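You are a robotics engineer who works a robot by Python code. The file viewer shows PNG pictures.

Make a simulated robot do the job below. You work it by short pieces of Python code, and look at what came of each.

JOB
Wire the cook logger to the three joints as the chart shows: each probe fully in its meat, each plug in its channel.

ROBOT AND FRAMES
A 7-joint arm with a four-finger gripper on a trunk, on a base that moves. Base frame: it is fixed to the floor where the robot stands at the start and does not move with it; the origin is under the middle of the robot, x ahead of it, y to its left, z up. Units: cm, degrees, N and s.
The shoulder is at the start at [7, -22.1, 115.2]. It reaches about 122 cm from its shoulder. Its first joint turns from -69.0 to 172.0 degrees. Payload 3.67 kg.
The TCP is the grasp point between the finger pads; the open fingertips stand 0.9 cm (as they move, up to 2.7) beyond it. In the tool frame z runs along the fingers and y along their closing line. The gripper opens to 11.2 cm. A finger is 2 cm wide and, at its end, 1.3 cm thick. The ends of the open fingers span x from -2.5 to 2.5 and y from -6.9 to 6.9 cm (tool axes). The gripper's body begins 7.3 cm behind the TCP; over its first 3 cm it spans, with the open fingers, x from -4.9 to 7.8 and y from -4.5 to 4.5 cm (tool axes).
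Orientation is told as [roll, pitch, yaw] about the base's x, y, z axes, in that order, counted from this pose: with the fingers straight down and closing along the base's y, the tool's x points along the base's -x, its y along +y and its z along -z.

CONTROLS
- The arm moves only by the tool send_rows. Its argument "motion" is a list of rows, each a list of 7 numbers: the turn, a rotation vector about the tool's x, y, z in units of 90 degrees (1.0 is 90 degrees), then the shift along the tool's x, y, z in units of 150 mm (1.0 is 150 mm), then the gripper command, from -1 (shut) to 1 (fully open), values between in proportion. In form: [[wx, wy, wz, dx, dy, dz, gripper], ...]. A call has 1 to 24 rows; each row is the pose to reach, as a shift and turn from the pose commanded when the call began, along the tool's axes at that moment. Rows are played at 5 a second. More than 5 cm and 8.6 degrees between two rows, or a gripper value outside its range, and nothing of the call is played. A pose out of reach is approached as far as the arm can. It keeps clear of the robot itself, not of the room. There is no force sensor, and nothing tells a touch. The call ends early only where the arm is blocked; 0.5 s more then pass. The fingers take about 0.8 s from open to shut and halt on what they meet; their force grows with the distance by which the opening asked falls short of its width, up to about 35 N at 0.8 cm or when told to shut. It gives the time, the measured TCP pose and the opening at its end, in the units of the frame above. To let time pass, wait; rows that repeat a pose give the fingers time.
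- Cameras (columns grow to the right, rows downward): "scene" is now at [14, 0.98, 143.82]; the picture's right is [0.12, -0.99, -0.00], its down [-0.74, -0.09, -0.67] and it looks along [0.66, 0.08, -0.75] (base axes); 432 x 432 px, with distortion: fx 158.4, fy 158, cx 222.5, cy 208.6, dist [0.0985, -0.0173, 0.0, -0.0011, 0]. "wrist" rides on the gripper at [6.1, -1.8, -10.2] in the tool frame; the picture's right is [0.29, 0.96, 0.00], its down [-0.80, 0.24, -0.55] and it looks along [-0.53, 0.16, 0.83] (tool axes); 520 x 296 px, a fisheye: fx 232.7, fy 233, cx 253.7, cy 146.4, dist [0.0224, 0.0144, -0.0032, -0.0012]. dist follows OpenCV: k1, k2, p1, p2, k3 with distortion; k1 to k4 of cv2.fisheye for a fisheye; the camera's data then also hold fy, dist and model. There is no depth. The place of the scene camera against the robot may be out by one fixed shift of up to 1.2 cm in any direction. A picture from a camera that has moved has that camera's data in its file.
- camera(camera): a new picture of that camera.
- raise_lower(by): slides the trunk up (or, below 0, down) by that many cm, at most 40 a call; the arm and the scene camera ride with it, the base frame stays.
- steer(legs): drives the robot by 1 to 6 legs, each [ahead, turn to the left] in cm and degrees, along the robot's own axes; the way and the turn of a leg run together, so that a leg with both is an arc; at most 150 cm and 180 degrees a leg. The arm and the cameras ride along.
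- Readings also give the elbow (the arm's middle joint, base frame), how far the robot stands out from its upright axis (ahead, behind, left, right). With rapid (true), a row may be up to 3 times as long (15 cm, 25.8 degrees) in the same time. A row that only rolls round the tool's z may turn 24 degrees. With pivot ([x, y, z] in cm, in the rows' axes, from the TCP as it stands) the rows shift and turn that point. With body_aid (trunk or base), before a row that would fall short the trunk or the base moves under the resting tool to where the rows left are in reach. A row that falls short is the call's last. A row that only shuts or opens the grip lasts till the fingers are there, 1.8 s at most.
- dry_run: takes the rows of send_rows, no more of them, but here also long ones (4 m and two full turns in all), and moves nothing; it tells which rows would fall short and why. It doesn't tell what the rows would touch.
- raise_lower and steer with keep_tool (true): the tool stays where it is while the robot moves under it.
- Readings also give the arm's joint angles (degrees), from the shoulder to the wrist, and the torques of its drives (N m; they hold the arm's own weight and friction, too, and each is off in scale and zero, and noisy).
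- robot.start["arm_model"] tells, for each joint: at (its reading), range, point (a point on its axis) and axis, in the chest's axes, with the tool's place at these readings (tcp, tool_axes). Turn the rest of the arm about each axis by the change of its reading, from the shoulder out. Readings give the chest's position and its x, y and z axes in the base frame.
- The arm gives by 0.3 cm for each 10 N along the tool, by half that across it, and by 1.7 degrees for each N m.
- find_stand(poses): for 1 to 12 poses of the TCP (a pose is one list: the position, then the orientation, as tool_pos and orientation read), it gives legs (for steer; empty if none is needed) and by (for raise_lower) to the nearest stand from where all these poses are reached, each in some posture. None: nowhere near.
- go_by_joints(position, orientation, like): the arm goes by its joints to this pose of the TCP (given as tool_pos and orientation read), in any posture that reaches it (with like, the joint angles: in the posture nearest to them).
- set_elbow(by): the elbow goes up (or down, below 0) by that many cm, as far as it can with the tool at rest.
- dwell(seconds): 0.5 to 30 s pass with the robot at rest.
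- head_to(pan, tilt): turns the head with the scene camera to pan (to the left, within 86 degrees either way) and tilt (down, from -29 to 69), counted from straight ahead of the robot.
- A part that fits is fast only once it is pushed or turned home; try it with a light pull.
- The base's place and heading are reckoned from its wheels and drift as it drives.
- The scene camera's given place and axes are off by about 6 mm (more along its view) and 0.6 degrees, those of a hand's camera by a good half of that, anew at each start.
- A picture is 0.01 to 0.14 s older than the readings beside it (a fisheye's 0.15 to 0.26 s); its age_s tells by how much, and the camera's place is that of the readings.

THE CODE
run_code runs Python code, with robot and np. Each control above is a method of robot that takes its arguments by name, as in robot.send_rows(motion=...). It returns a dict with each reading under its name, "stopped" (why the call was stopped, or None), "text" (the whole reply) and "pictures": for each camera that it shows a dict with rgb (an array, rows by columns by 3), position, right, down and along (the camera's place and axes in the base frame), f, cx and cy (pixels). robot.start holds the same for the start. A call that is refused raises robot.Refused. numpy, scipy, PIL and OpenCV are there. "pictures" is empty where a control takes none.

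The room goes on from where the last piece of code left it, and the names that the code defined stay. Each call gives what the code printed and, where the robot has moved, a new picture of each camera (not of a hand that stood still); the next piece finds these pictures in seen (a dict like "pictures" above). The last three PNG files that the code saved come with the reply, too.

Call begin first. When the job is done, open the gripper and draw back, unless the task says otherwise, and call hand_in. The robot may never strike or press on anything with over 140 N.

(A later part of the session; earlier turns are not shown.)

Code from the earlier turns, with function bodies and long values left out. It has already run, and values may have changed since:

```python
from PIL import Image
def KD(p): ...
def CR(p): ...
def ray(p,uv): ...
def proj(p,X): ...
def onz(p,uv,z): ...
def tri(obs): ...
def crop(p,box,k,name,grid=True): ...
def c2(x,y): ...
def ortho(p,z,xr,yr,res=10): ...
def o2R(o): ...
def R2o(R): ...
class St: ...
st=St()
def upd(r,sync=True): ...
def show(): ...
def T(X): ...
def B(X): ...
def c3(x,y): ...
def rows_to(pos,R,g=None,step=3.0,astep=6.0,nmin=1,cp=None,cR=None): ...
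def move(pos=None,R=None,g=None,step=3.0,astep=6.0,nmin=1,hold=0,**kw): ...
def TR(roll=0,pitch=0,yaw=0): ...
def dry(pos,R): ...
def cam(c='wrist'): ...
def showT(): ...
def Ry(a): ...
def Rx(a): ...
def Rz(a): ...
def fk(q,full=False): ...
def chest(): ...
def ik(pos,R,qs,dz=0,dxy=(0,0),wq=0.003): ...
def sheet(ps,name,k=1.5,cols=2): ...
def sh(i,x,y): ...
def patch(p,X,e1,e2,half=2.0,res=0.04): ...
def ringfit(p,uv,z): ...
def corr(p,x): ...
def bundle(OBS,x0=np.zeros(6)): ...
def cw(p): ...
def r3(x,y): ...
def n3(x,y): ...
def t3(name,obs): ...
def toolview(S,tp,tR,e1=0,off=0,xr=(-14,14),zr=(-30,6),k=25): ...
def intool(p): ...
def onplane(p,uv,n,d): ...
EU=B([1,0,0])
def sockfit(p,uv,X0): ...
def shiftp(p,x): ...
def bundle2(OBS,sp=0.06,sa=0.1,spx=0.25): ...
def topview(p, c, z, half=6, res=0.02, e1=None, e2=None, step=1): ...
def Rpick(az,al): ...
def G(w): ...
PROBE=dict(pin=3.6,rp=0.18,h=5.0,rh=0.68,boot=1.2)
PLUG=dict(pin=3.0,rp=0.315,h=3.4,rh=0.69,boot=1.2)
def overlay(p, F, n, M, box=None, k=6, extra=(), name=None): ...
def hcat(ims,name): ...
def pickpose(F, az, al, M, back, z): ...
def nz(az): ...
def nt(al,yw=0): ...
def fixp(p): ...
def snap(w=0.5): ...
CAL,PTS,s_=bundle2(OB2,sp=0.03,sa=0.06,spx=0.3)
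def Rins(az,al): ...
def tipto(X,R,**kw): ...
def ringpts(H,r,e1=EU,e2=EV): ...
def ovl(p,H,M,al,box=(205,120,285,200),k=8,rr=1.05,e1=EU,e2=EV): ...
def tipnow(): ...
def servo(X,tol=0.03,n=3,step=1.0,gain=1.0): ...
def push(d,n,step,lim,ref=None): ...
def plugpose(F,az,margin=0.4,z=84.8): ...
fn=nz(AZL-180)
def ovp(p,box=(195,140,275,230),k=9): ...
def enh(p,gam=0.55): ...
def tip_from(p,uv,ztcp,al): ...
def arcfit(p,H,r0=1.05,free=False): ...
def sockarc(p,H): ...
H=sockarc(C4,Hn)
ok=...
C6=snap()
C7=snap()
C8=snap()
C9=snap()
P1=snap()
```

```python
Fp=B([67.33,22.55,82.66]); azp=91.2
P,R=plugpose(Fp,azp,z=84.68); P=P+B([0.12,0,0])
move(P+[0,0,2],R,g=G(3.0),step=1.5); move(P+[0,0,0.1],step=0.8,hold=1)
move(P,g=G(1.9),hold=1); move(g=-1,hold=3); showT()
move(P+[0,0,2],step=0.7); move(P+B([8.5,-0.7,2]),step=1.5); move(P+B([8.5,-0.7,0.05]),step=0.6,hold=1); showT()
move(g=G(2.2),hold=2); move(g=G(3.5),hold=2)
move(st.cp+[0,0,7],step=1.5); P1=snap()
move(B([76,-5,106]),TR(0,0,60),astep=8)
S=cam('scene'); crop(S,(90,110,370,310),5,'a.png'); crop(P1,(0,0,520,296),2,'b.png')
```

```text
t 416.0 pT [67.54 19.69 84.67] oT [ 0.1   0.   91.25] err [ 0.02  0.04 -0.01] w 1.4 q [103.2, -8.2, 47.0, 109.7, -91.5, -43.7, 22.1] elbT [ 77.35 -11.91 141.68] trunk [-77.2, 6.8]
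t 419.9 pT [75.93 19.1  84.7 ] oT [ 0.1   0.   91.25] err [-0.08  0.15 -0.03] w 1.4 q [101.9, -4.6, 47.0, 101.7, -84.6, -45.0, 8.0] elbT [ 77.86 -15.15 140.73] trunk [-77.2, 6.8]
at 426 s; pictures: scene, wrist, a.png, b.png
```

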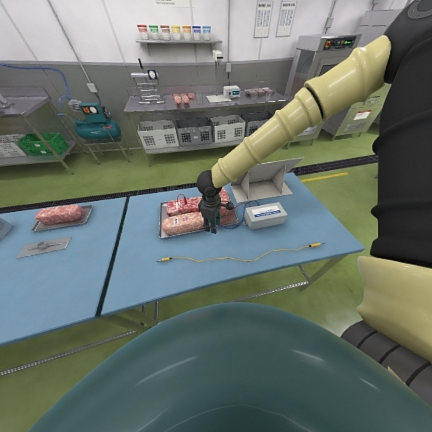

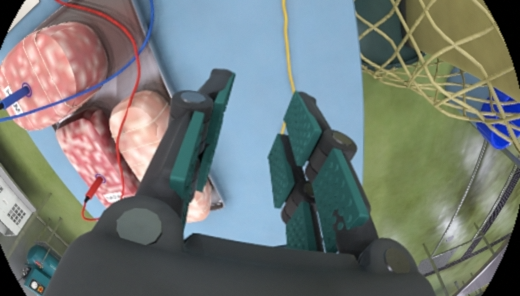

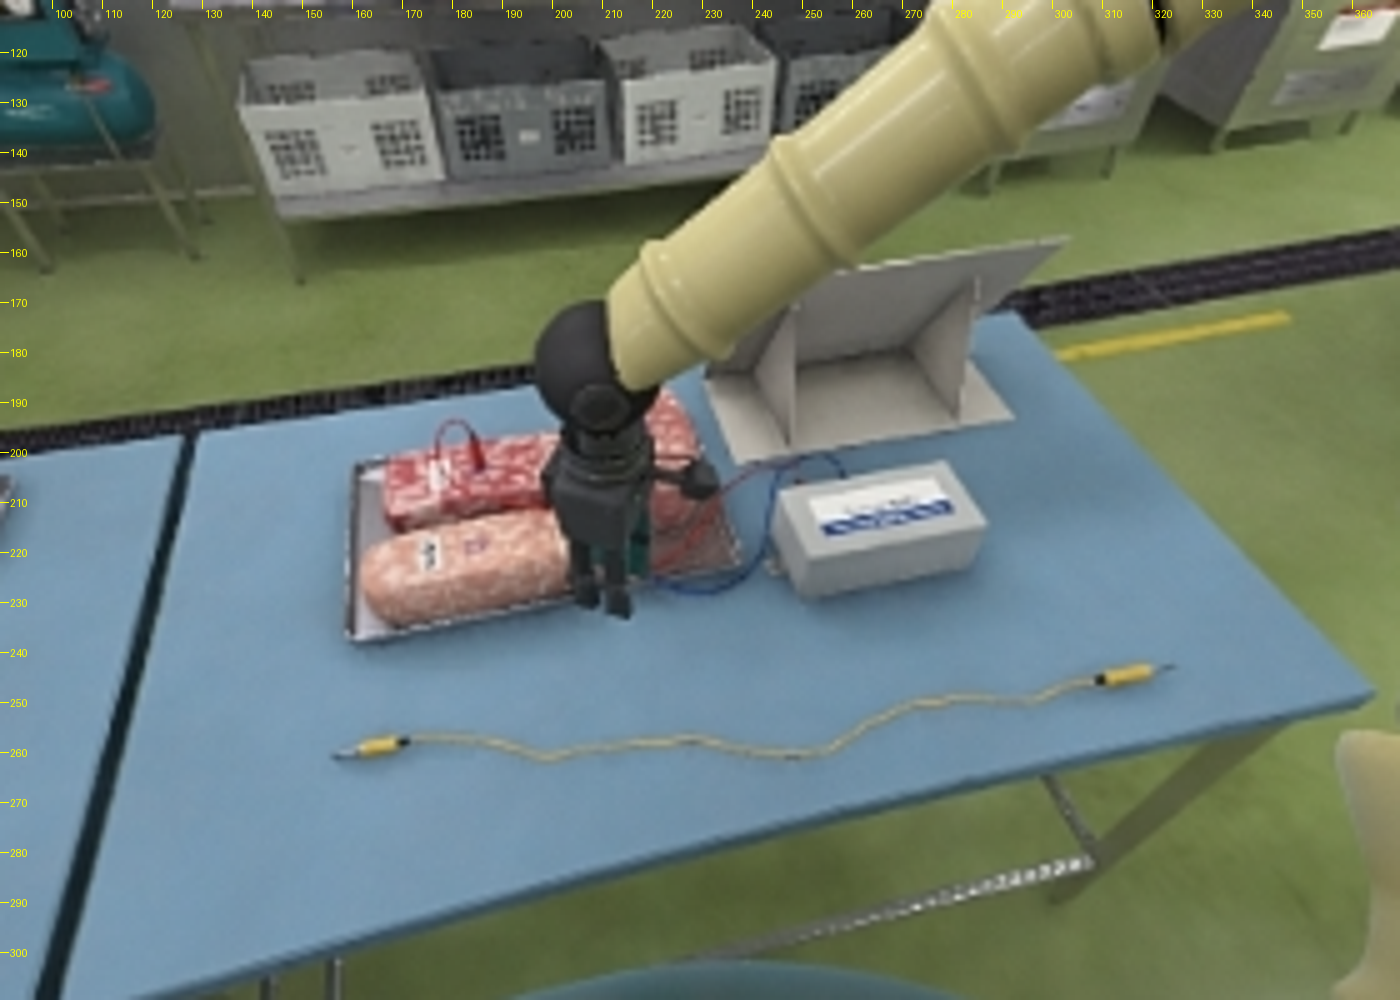

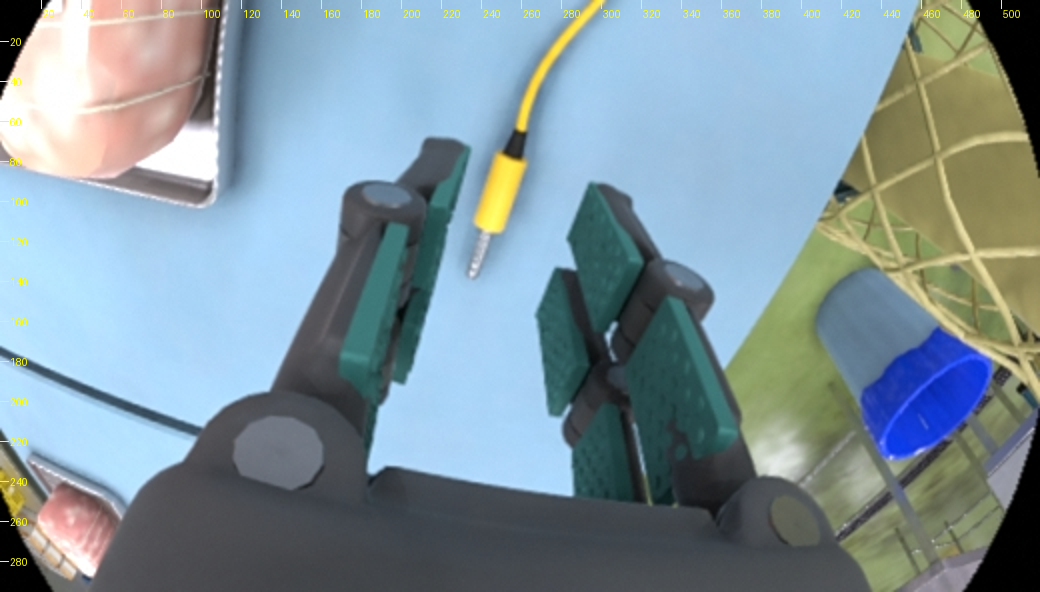

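```python
move(B([74,-35,112]),TR(0,0,0),astep=8)
r=upd(robot.go_by_joints(position=list(B([72,-58,108])),orientation=list(R2o(TR(0,0,-90))),like=[159,48,-15,116,125,43,-80])); showT()
AL=25; azy=-89.5; Fy=B([68.7,-61.6,82.66])
P,R=pickpose(Fy,azy,AL,PROBE,4.85,89)
move(P+[0,0,4],R,g=G(3.2)); Q1=snap(); showT()
move(P,R,step=1.5); Q2=snap(); showT()
hcat([overlay(cw(Q1),Fy,nz(azy),PROBE,k=6),overlay(cw(Q2),Fy,nz(azy),PROBE,k=6)],'a.png')
Image.fromarray(topview(Q1,(68,-60),82.66,6,.015)).save('b.png')
```

```text
t 435.6 pT [ 71.97 -58.04 107.92] oT [  0.     0.1  -90.15] err [0. 0. 0.] w 3.43 q [162.9, 42.2, -23.6, 118.5, 128.2, 36.8, -84.0] elbT [ 41.01 -58.18 167.07] trunk [-77.2, 6.8]
t 437.9 pT [ 68.63 -57.94  93.09] oT [  0.2  -25.   -89.55] err [-0.04 -0.04  0.09] w 3.19 q [115.1, -4.2, -39.2, 125.0, 129.3, -15.9, -53.5] elbT [ 75.45 -20.52 151.76] trunk [-77.2, 6.8]
t 439.5 pT [ 68.66 -57.67  89.07] oT [  0.1  -25.   -89.55] err [-0.01  0.22  0.07] w 3.19 q [109.3, -5.3, -39.4, 122.9, 132.4, -18.8, -52.7] elbT [ 76.92 -19.46 146.86] trunk [-77.2, 6.8]
at 440 s; pictures: scene, wrist, a.png, b.png
```

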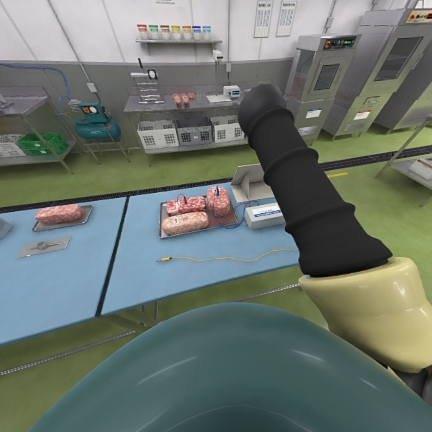

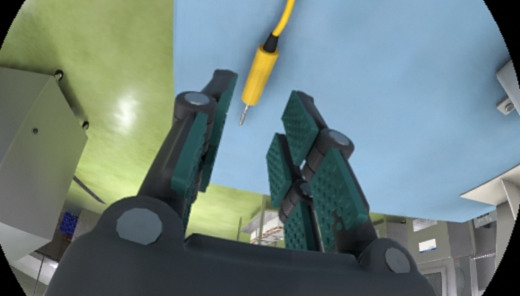

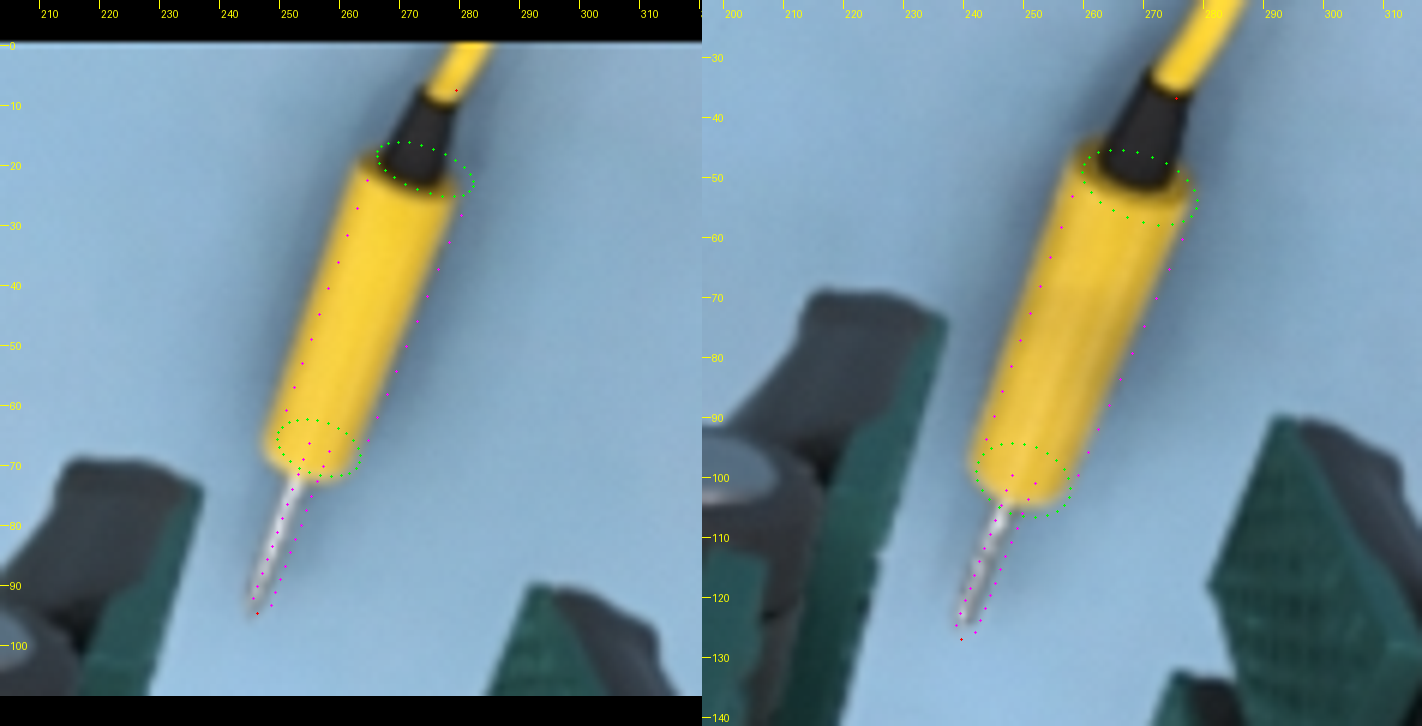

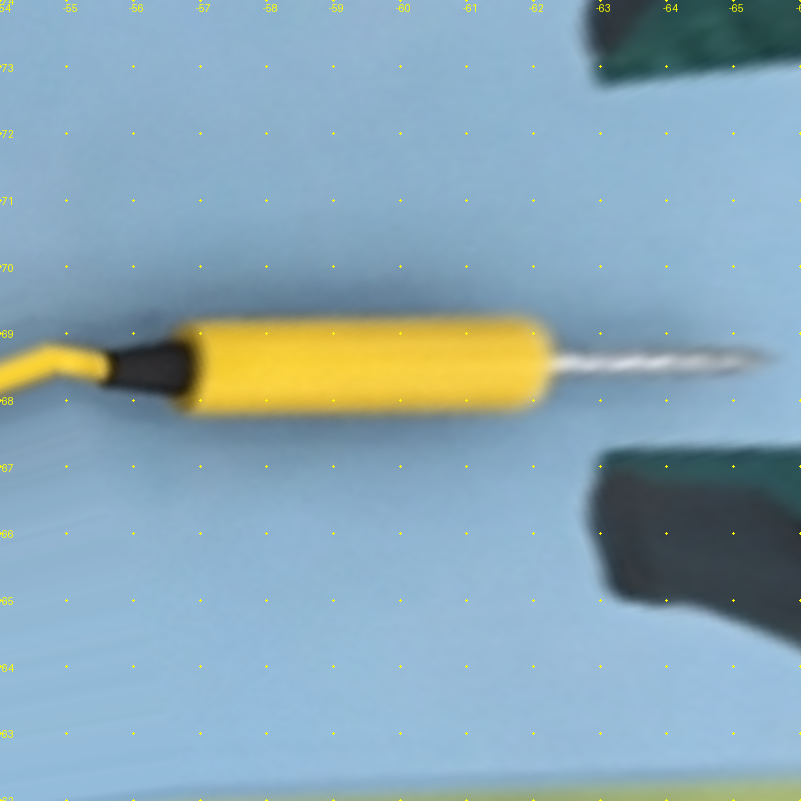

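```python
P,R=pickpose(B([68.58,-61.6,82.66]),-89.2,AL,PROBE,4.87,85.6)
move(P+[0,0,1.2],R,g=G(2.8),step=1.5); move(P,R,step=0.6,hold=1); showT()
move(P-[0,0,0.1],g=G(1.9),hold=1); Q5=snap(); showT()
move(P-[0,0,0.18],g=-1,hold=3); Q6=snap(); showT()
move(P+[0,0,1.5],step=0.7); Q7=snap(); showT()
hcat([crop(p,(220,55,300,175),7,None) for p in (Q5,Q6,Q7)],'a.png')
```

```text
t 441.3 pT [ 68.6  -57.81  85.69] oT [  0.2  -25.1  -89.15] err [0.07 0.07 0.09] w 2.75 q [104.8, -5.8, -39.3, 121.0, 135.8, -20.7, -53.5] elbT [ 77.97 -19.13 142.54] trunk [-77.2, 6.8]
t 442.6 pT [ 68.58 -57.97  85.47] oT [  0.1  -25.1  -88.95] err [ 0.05 -0.09 -0.03] w 1.88 q [104.6, -5.8, -39.3, 120.9, 135.9, -20.9, -53.5] elbT [ 78.19 -19.03 142.59] trunk [-77.2, 6.8]
t 444.3 pT [ 68.6  -57.99  85.5 ] oT [  0.1  -25.1  -88.95] err [ 0.07 -0.11  0.08] w 1.39 q [104.6, -5.8, -39.3, 120.9, 135.8, -20.8, -53.5] elbT [ 78.03 -19.27 142.62] trunk [-77.2, 6.8]
t 445.8 pT [ 68.54 -57.88  87.19] oT [ -0.   -25.   -89.05] err [ 0.01 -0.01  0.09] w 1.39 q [106.6, -5.7, -39.5, 121.9, 134.3, -20.3, -53.2] elbT [ 77.52 -19.32 144.43] trunk [-77.2, 6.8]
at 446 s; pictures: scene, wrist, a.png
```

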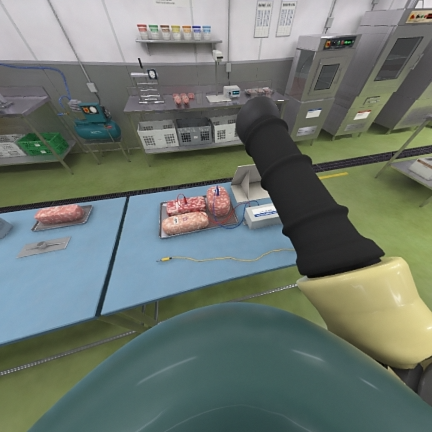

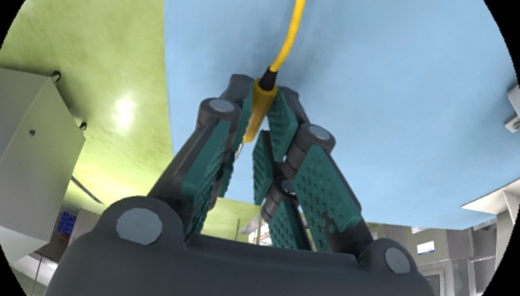

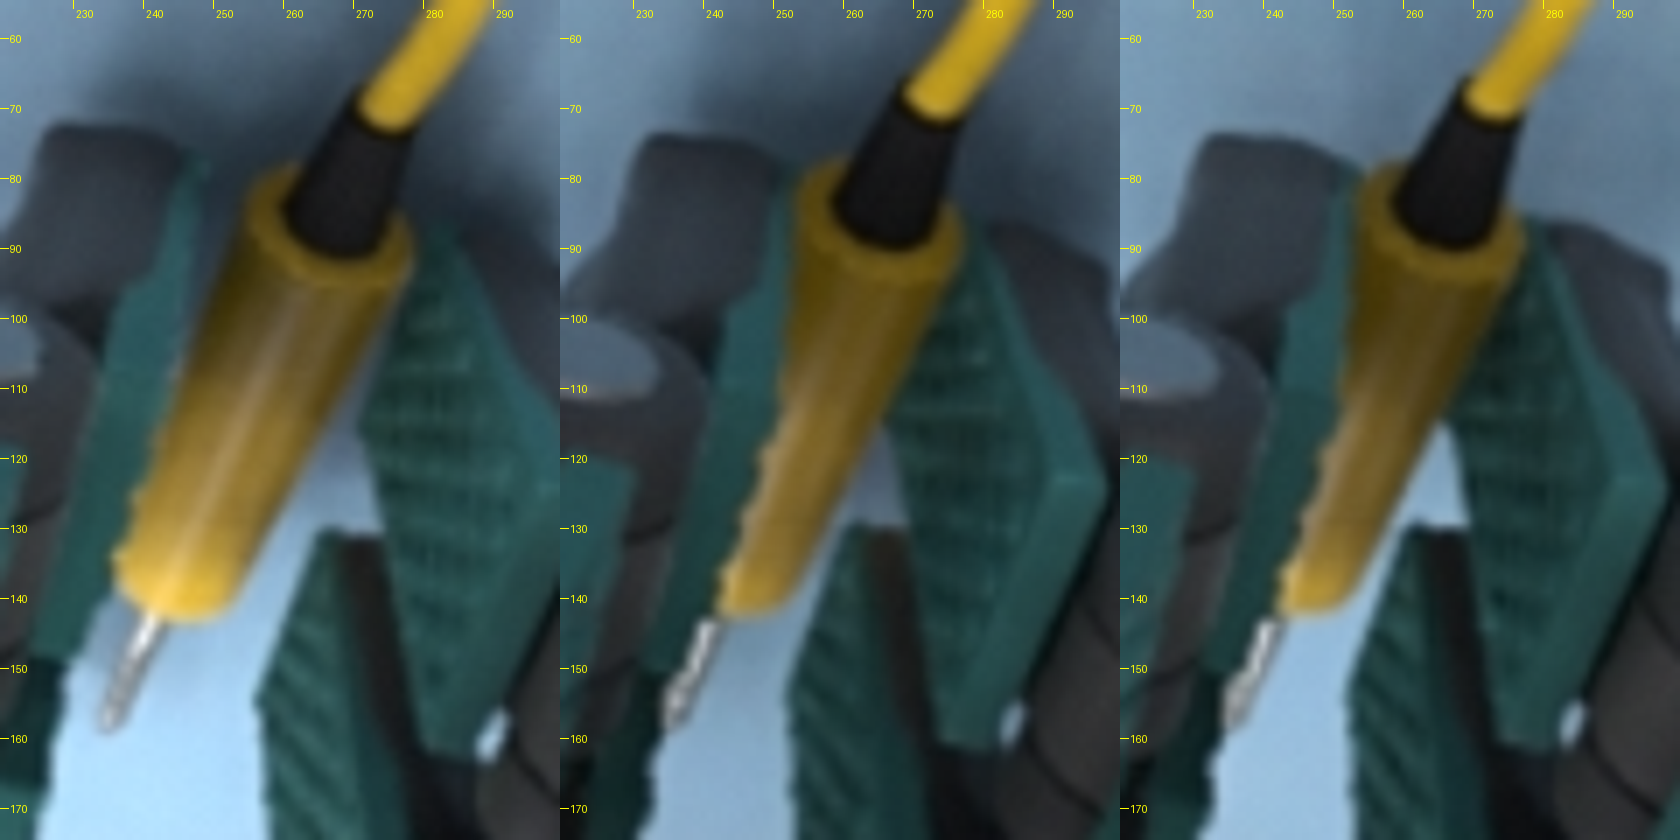

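```python
AL_=25.1; tipT=tip_from(Q7,(234.8,158.7),85.48,AL_); print(tipT)
move(B([72,-52,101]),step=2); showT()
print(dry(B([80,-25,112]),Rins(65,AL_)))
move(B([80,-25,112]),Rins(65,AL_),step=2,astep=5); showT()
S=cam('scene'); crop(S,(90,110,370,310),5,'a.png')
print(dry(B([84,6,110]),Rins(65,AL_)))
```

```text
[-5.49  0.05  5.69]
t 447.8 pT [ 71.99 -51.95 100.91] oT [ -0.   -25.   -89.05] err [-0.01  0.05 -0.09] w 1.39 q [130.8, -3.4, -30.2, 128.0, 121.9, -0.9, -49.5] elbT [ 68.21 -20.85 163.71] trunk [-77.2, 6.8]
every row is in reach
t 452.5 pT [ 79.86 -24.97 111.97] oT [  -0.3    64.7  -115.25] err [-0.14  0.03 -0.03] w 1.39 q [134.0, 79.4, 27.7, 128.2, 152.1, 18.9, -75.3] elbT [ 37.32 -72.72 137.71] trunk [-77.2, 6.8]
every row is in reach
at 453 s; pictures: scene, wrist, a.png
```

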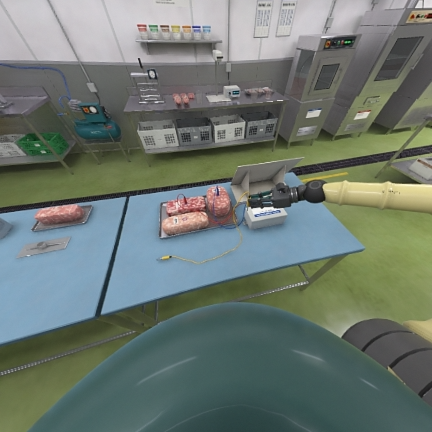

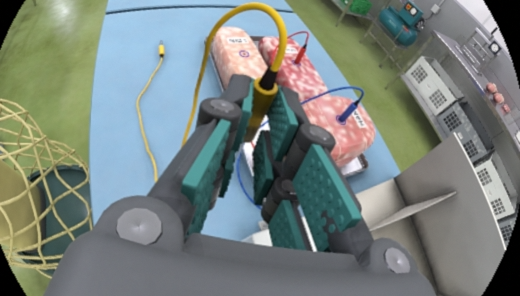

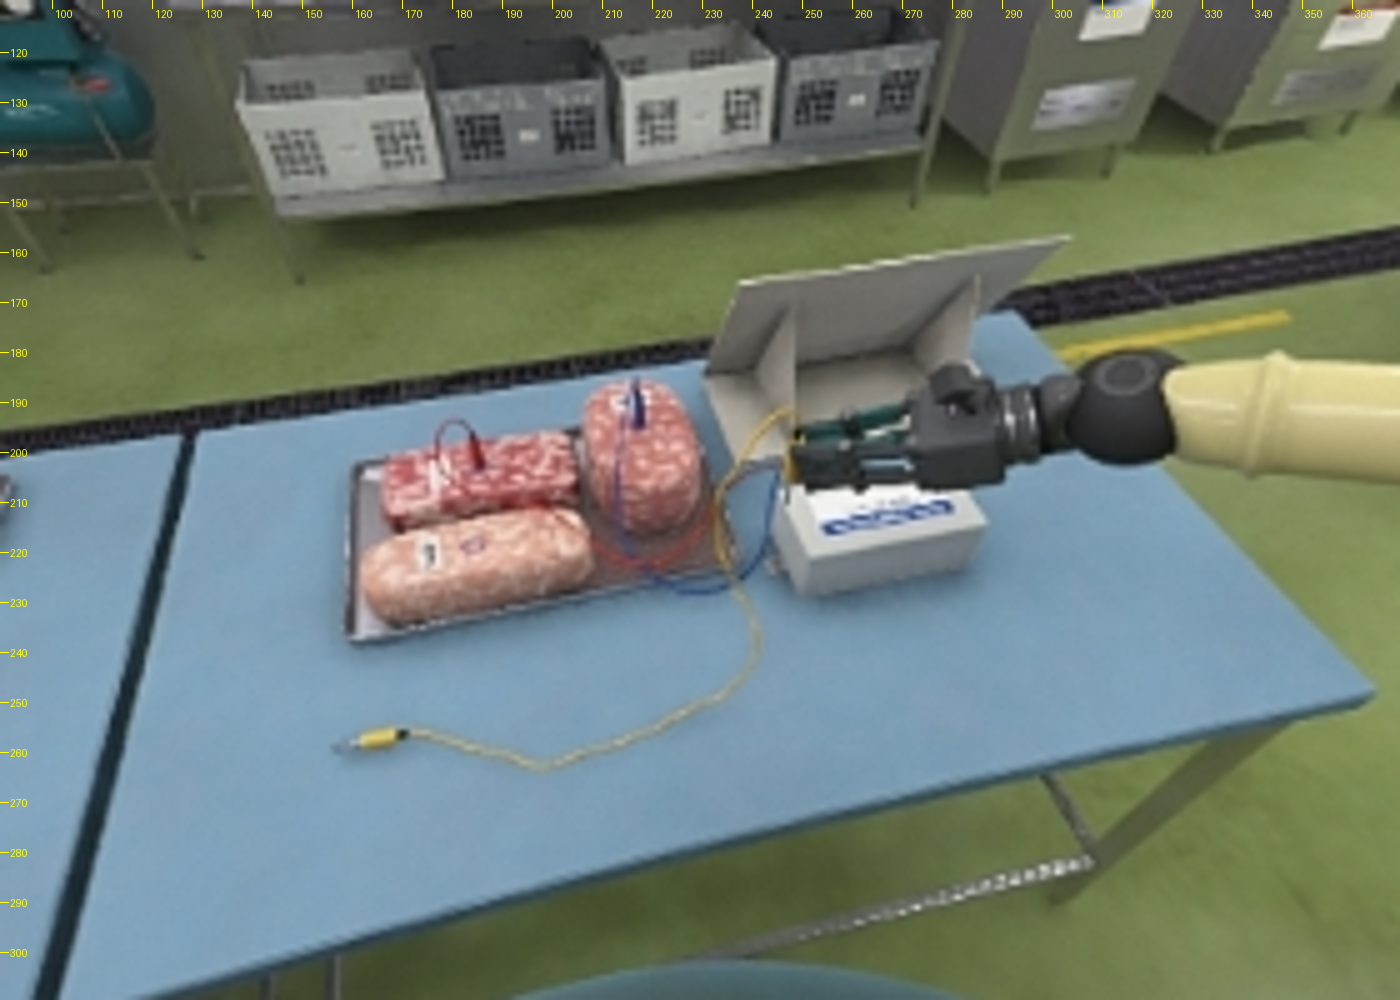

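```python
move(B([86,6,110]),Rins(60,AL_),step=2); showT()
r=upd(robot.set_elbow(by=12)); showT()
H=PTS['loin'].copy(); Ri=Rins(55,AL_)
print(dry(H+[0,0,-3.85]-Ri@tipT,Ri))
W=snap(); S=cam('scene'); crop(S,(90,110,370,310),5,'a.png')
```

```text
t 456.4 pT [ 85.84   6.   109.86] oT [   0.1    64.7  -119.75] err [-0.16 -0.   -0.14] w 1.39 q [119.0, 29.6, 38.1, 126.4, 147.1, -26.7, -41.7] elbT [ 69.17 -45.54 152.55] trunk [-77.2, 6.8]
t 458.8 pT [ 85.89   5.99 109.88] oT [   0.     64.8  -119.65] err [0. 0. 0.] w 1.39 q [132.1, 5.9, 17.7, 126.4, 129.5, -46.7, -5.5] elbT [ 67.86 -26.03 164.41] trunk [-77.2, 6.8]
every row is in reach
at 462 s; pictures: scene, wrist, a.png
```

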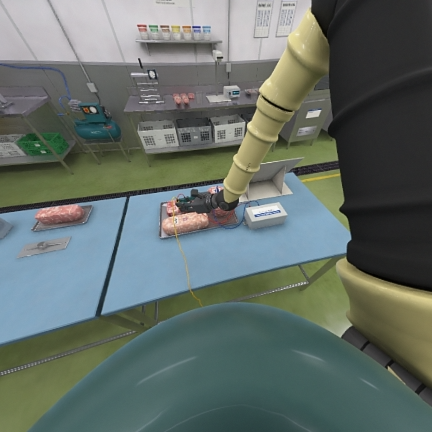

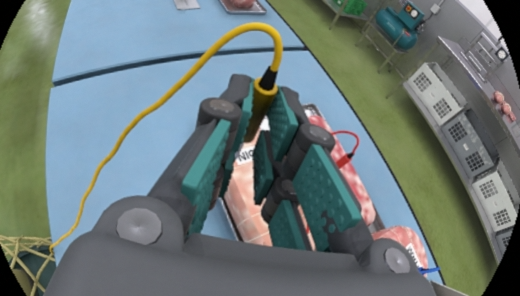

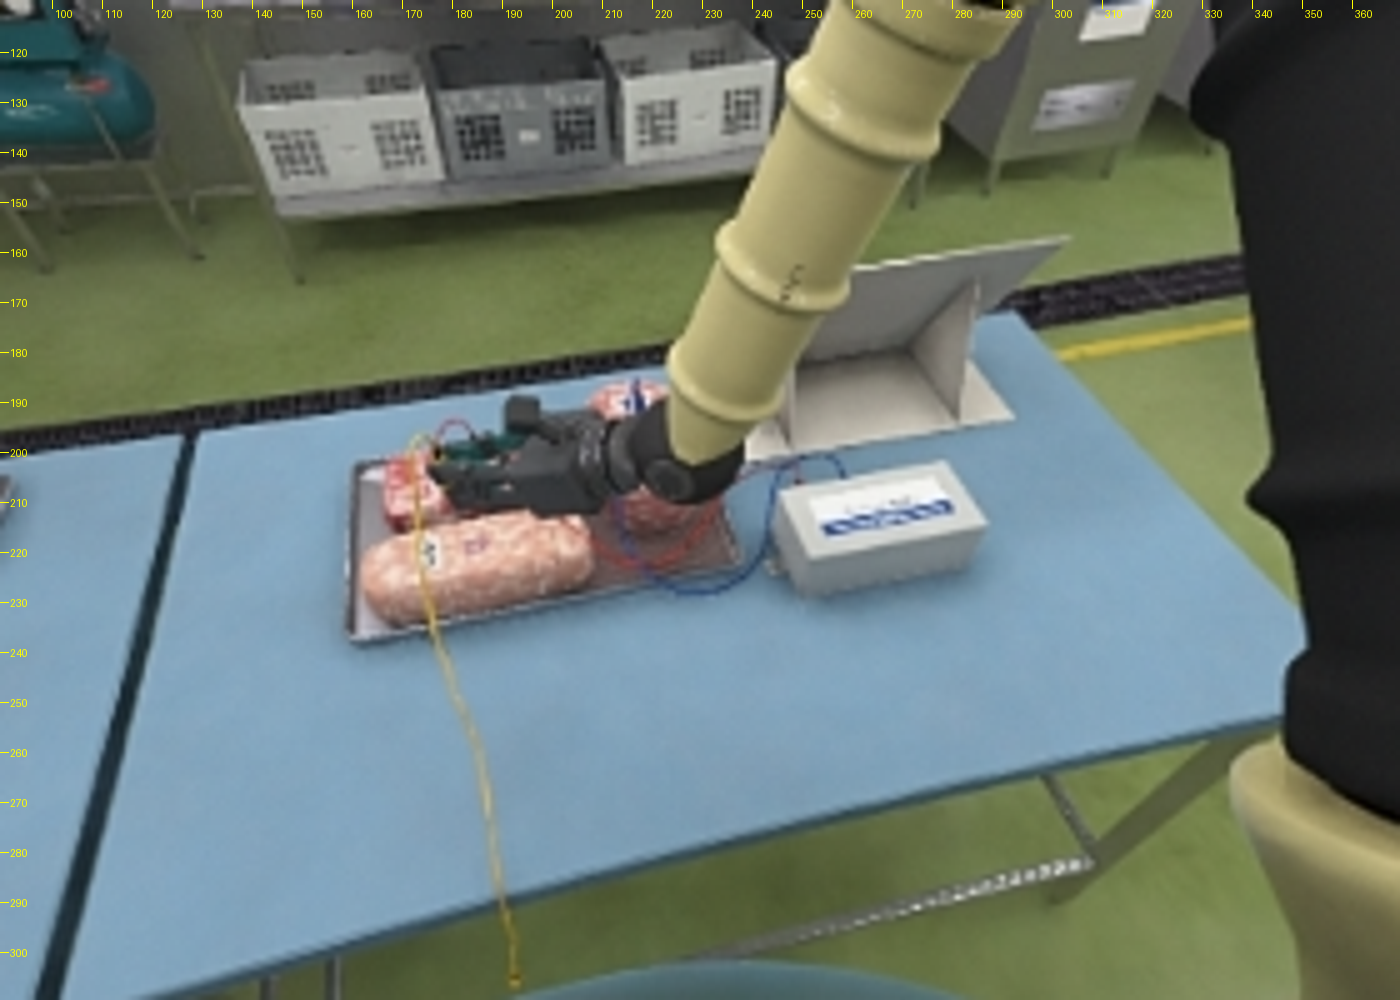

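```python
print(T(onplane(S,(192.5,306),EU,59.6)),T(onz(S,(190,289.5),82)))
print(T(onz(cw(W),(52,247),82)))
upd(robot.head_to(pan=5,tilt=60),sync=False); S=cam('scene'); crop(S,(130,130,330,300),6,'a.png')
print(dry(B([78,6,140]),Rins(65,AL_)))
print(dry(B([76,0,168]),Rins(70,AL_)))
```

```text
[59.6  11.14 48.37] [58.42  7.94 82.  ]
[59.82  9.42 82.  ]
every row is in reach
every row is in reach
at 469 s; pictures: scene, wrist, a.png
```

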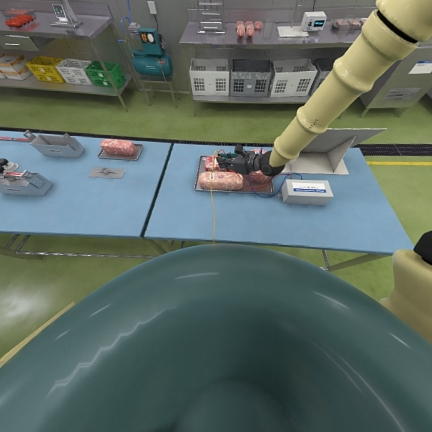

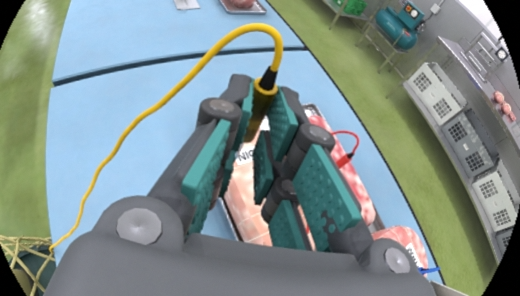

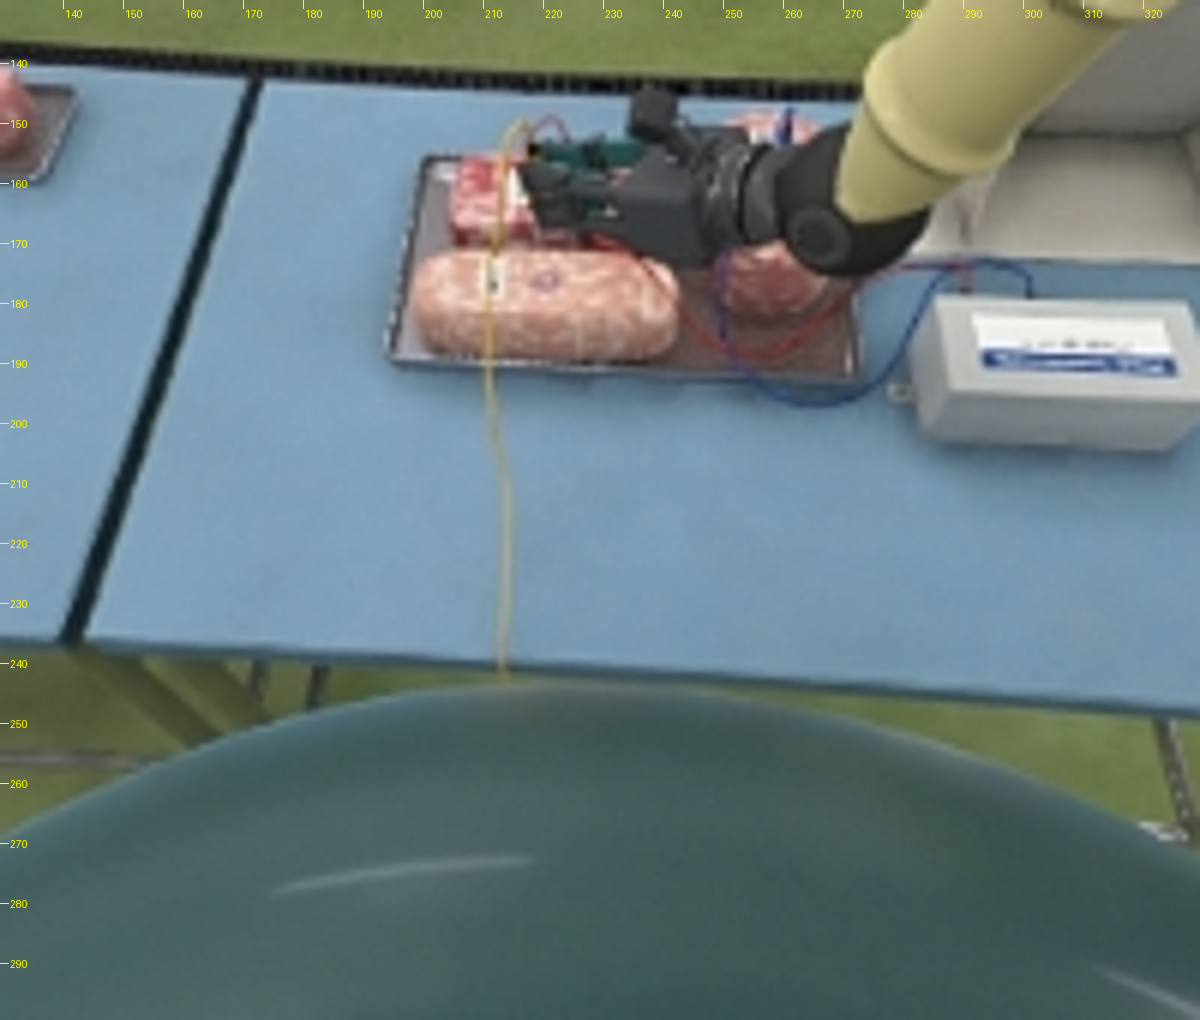

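```python
upd(robot.head_to(pan=-5,tilt=42),sync=False)
ims=[]
for pos in ([80,6,128],[76,5,143]):
    move(B(pos),Rins(68,AL_),step=1.2); W=snap(); S=cam('scene'); ims.append(crop(S,(120,90,300,330),4,None)); showT()
hcat(ims,'a.png')
```

```text
t 474.7 pT [ 79.97   6.17 128.09] oT [   0.     65.1  -112.05] err [-0.03  0.17  0.09] w 1.39 q [151.9, 17.0, 24.0, 133.0, 111.7, -30.7, 13.4] elbT [ 53.73 -35.96 175.02] trunk [-77.2, 6.8]
t 478.5 pT [ 75.83   5.18 143.03] oT [   0.     65.1  -112.05] err [-0.17  0.18  0.03] w 1.39 q [166.4, 27.4, 30.7, 132.9, 82.4, -17.1, 51.6] elbT [ 41.11 -44.28 177.33] trunk [-77.2, 6.8]
at 479 s; pictures: scene, wrist, a.png
```

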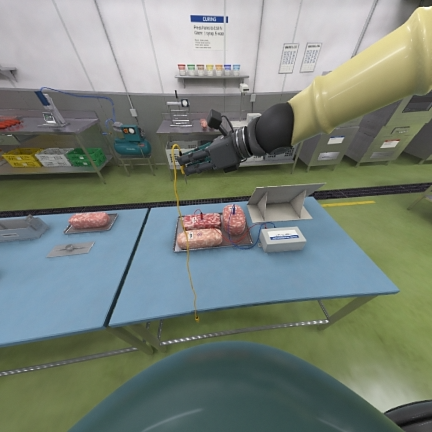

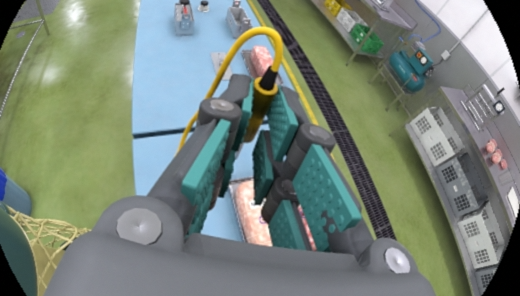

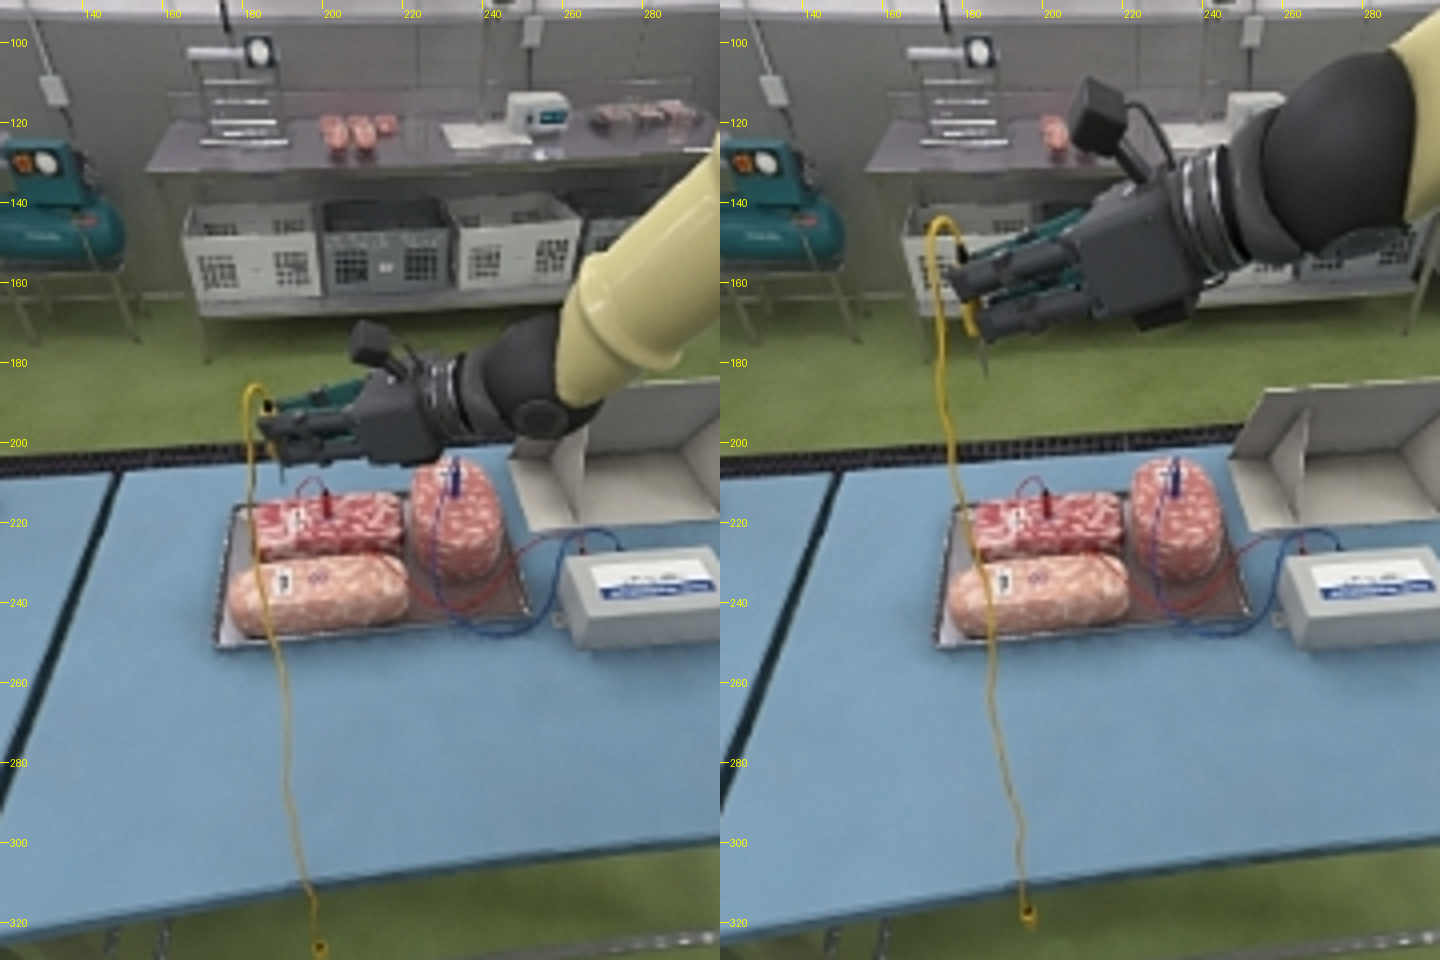

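```python
ims=[]
print(dry(B([67,3,150]),Rins(75,AL_))); print(dry(B([67,3,164]),Rins(75,AL_)))
upd(robot.head_to(pan=-5,tilt=30),sync=False)
for pos in ([68,3,149],[67,3,156],[67,3,162]):
    move(B(pos),Rins(75,AL_),step=0.8); W=snap(1.0); S=cam('scene'); ims.append(crop(S,(130,100,270,390),3,None)); showT()
hcat(ims,'a.png')
```

```text
every row is in reach
every row is in reach
t 484.4 pT [ 68.11   3.06 149.01] oT [   0.     64.7  -105.25] err [0.11 0.06 0.01] w 1.39 q [169.7, 41.3, 40.0, 135.7, 25.2, -15.5, 108.3] elbT [ 36.74 -54.26 171.47] trunk [-77.2, 6.8]
t 488.0 pT [ 67.04   3.23 156.08] oT [   0.     64.7  -105.25] err [0.04 0.23 0.08] w 1.39 q [169.8, 44.7, 48.1, 130.8, 1.3, -21.0, 137.5] elbT [ 35.99 -56.99 170.27] trunk [-77.2, 6.8]
t 491.4 pT [ 66.92   3.12 162.15] oT [   0.     64.7  -105.25] err [-0.08  0.12  0.15] w 1.39 q [169.9, 45.0, 52.6, 125.2, -4.1, -27.1, 146.4] elbT [ 36.06 -56.82 169.97] trunk [-77.2, 6.8]
at 493 s; pictures: scene, wrist, a.png
```

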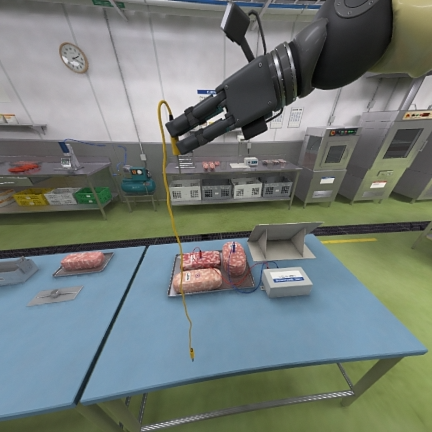

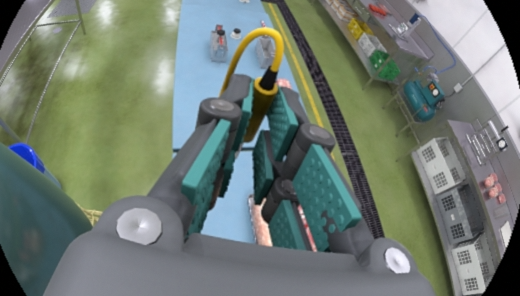

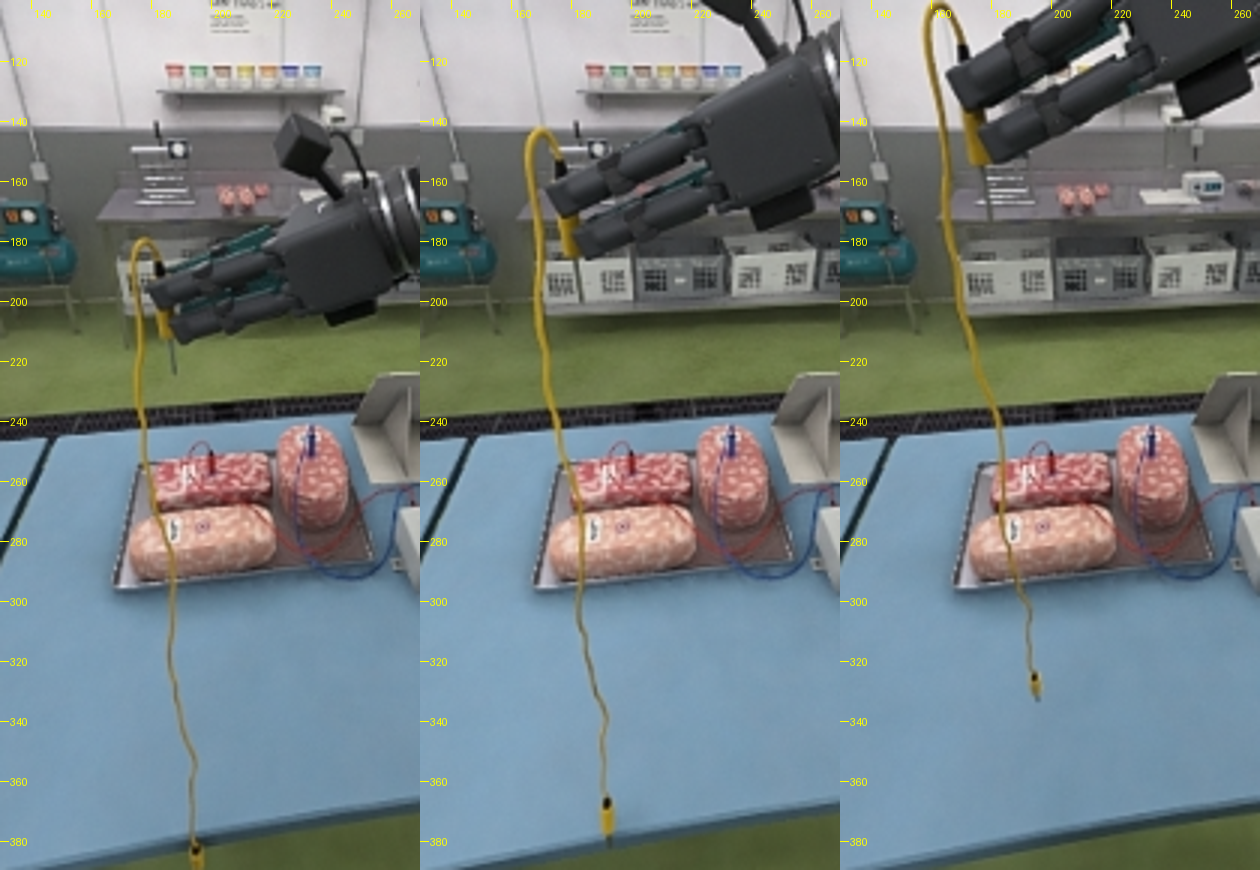

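```python
print(dry(B([75,-52,162]),Rins(60,AL_)))
move(B([74,-5,162]),Rins(72,AL_),step=0.7)
move(B([75,-52,162]),Rins(60,AL_),step=1.0); showT()
upd(robot.head_to(pan=-35,tilt=32),sync=False)
robot.dwell(seconds=8)
ims=[]
for i in range(4):
    robot.dwell(seconds=0.5); S=cam('scene'); ims.append(crop(S,(190,220,330,370),3,None))
hcat(ims,'a.png')
```

```text
every row is in reach
t 514.6 pT [ 74.51 -51.68 162.07] oT [   0.3    64.7  -119.75] err [-0.49  0.32  0.07] w 1.39 q [154.1, 86.1, 71.5, 98.0, -38.4, -80.3, 149.7] elbT [ 31.09 -73.47 137.7 ] trunk [-77.2, 6.8]
at 527 s; pictures: scene, wrist, a.png
```

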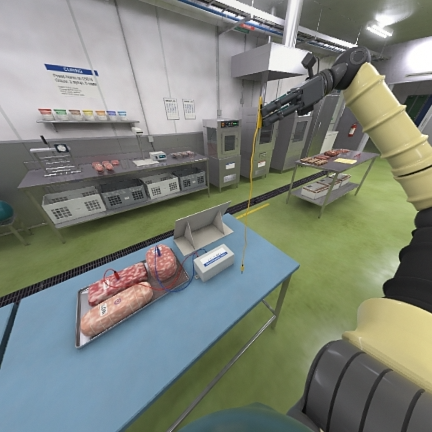

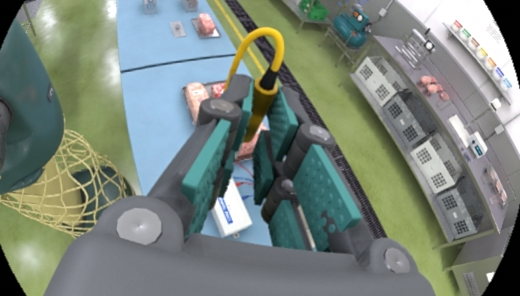

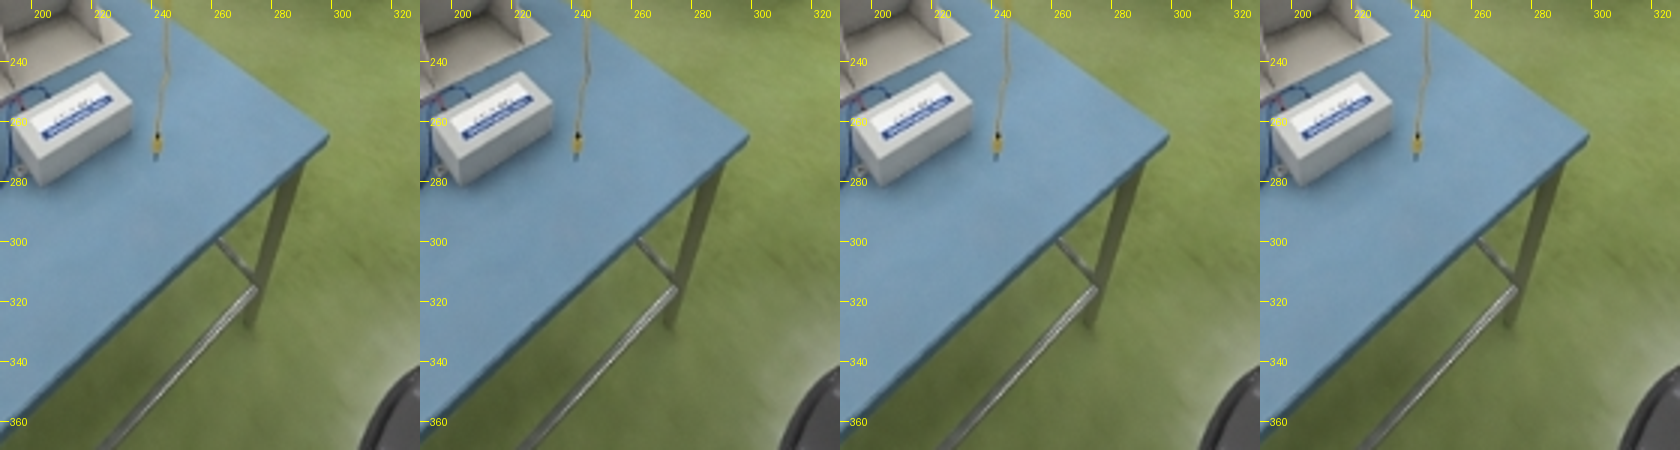

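```python
upd(robot.head_to(pan=-22,tilt=40),sync=False)
ims=[]
for pos in ([76,-45,154],[77,-34,145],[79,-18,130]):
    print(dry(B(pos),Rins(60,AL_)))
    move(B(pos),Rins(60,AL_),step=1.0); W=snap(); S=cam('scene'); ims.append(crop(S,(150,120,310,300),4,None)); showT()
hcat(ims,'a.png')
```

```text
every row is in reach
t 532.4 pT [ 75.82 -44.79 154.13] oT [   0.4    64.7  -119.75] err [-0.18  0.21  0.13] w 1.39 q [151.3, 90.5, 68.0, 109.4, -41.3, -70.7, 150.1] elbT [ 29.58 -74.03 134.07] trunk [-77.2, 6.8]
every row is in reach
t 538.2 pT [ 76.83 -33.74 145.07] oT [   0.4    64.7  -119.75] err [-0.17  0.26  0.07] w 1.39 q [146.8, 90.4, 62.7, 123.4, -47.4, -54.5, 153.9] elbT [ 29.88 -74.16 133.44] trunk [-77.2, 6.8]
every row is in reach
t 546.7 pT [ 79.02 -17.92 130.07] oT [   0.4    64.7  -119.75] err [0.02 0.08 0.07] w 1.39 q [135.7, 77.7, 51.7, 135.9, -68.4, -24.1, 167.9] elbT [ 38.22 -72.35 140.26] trunk [-76.7, 7.3]
at 547 s; pictures: scene, wrist, a.png
```

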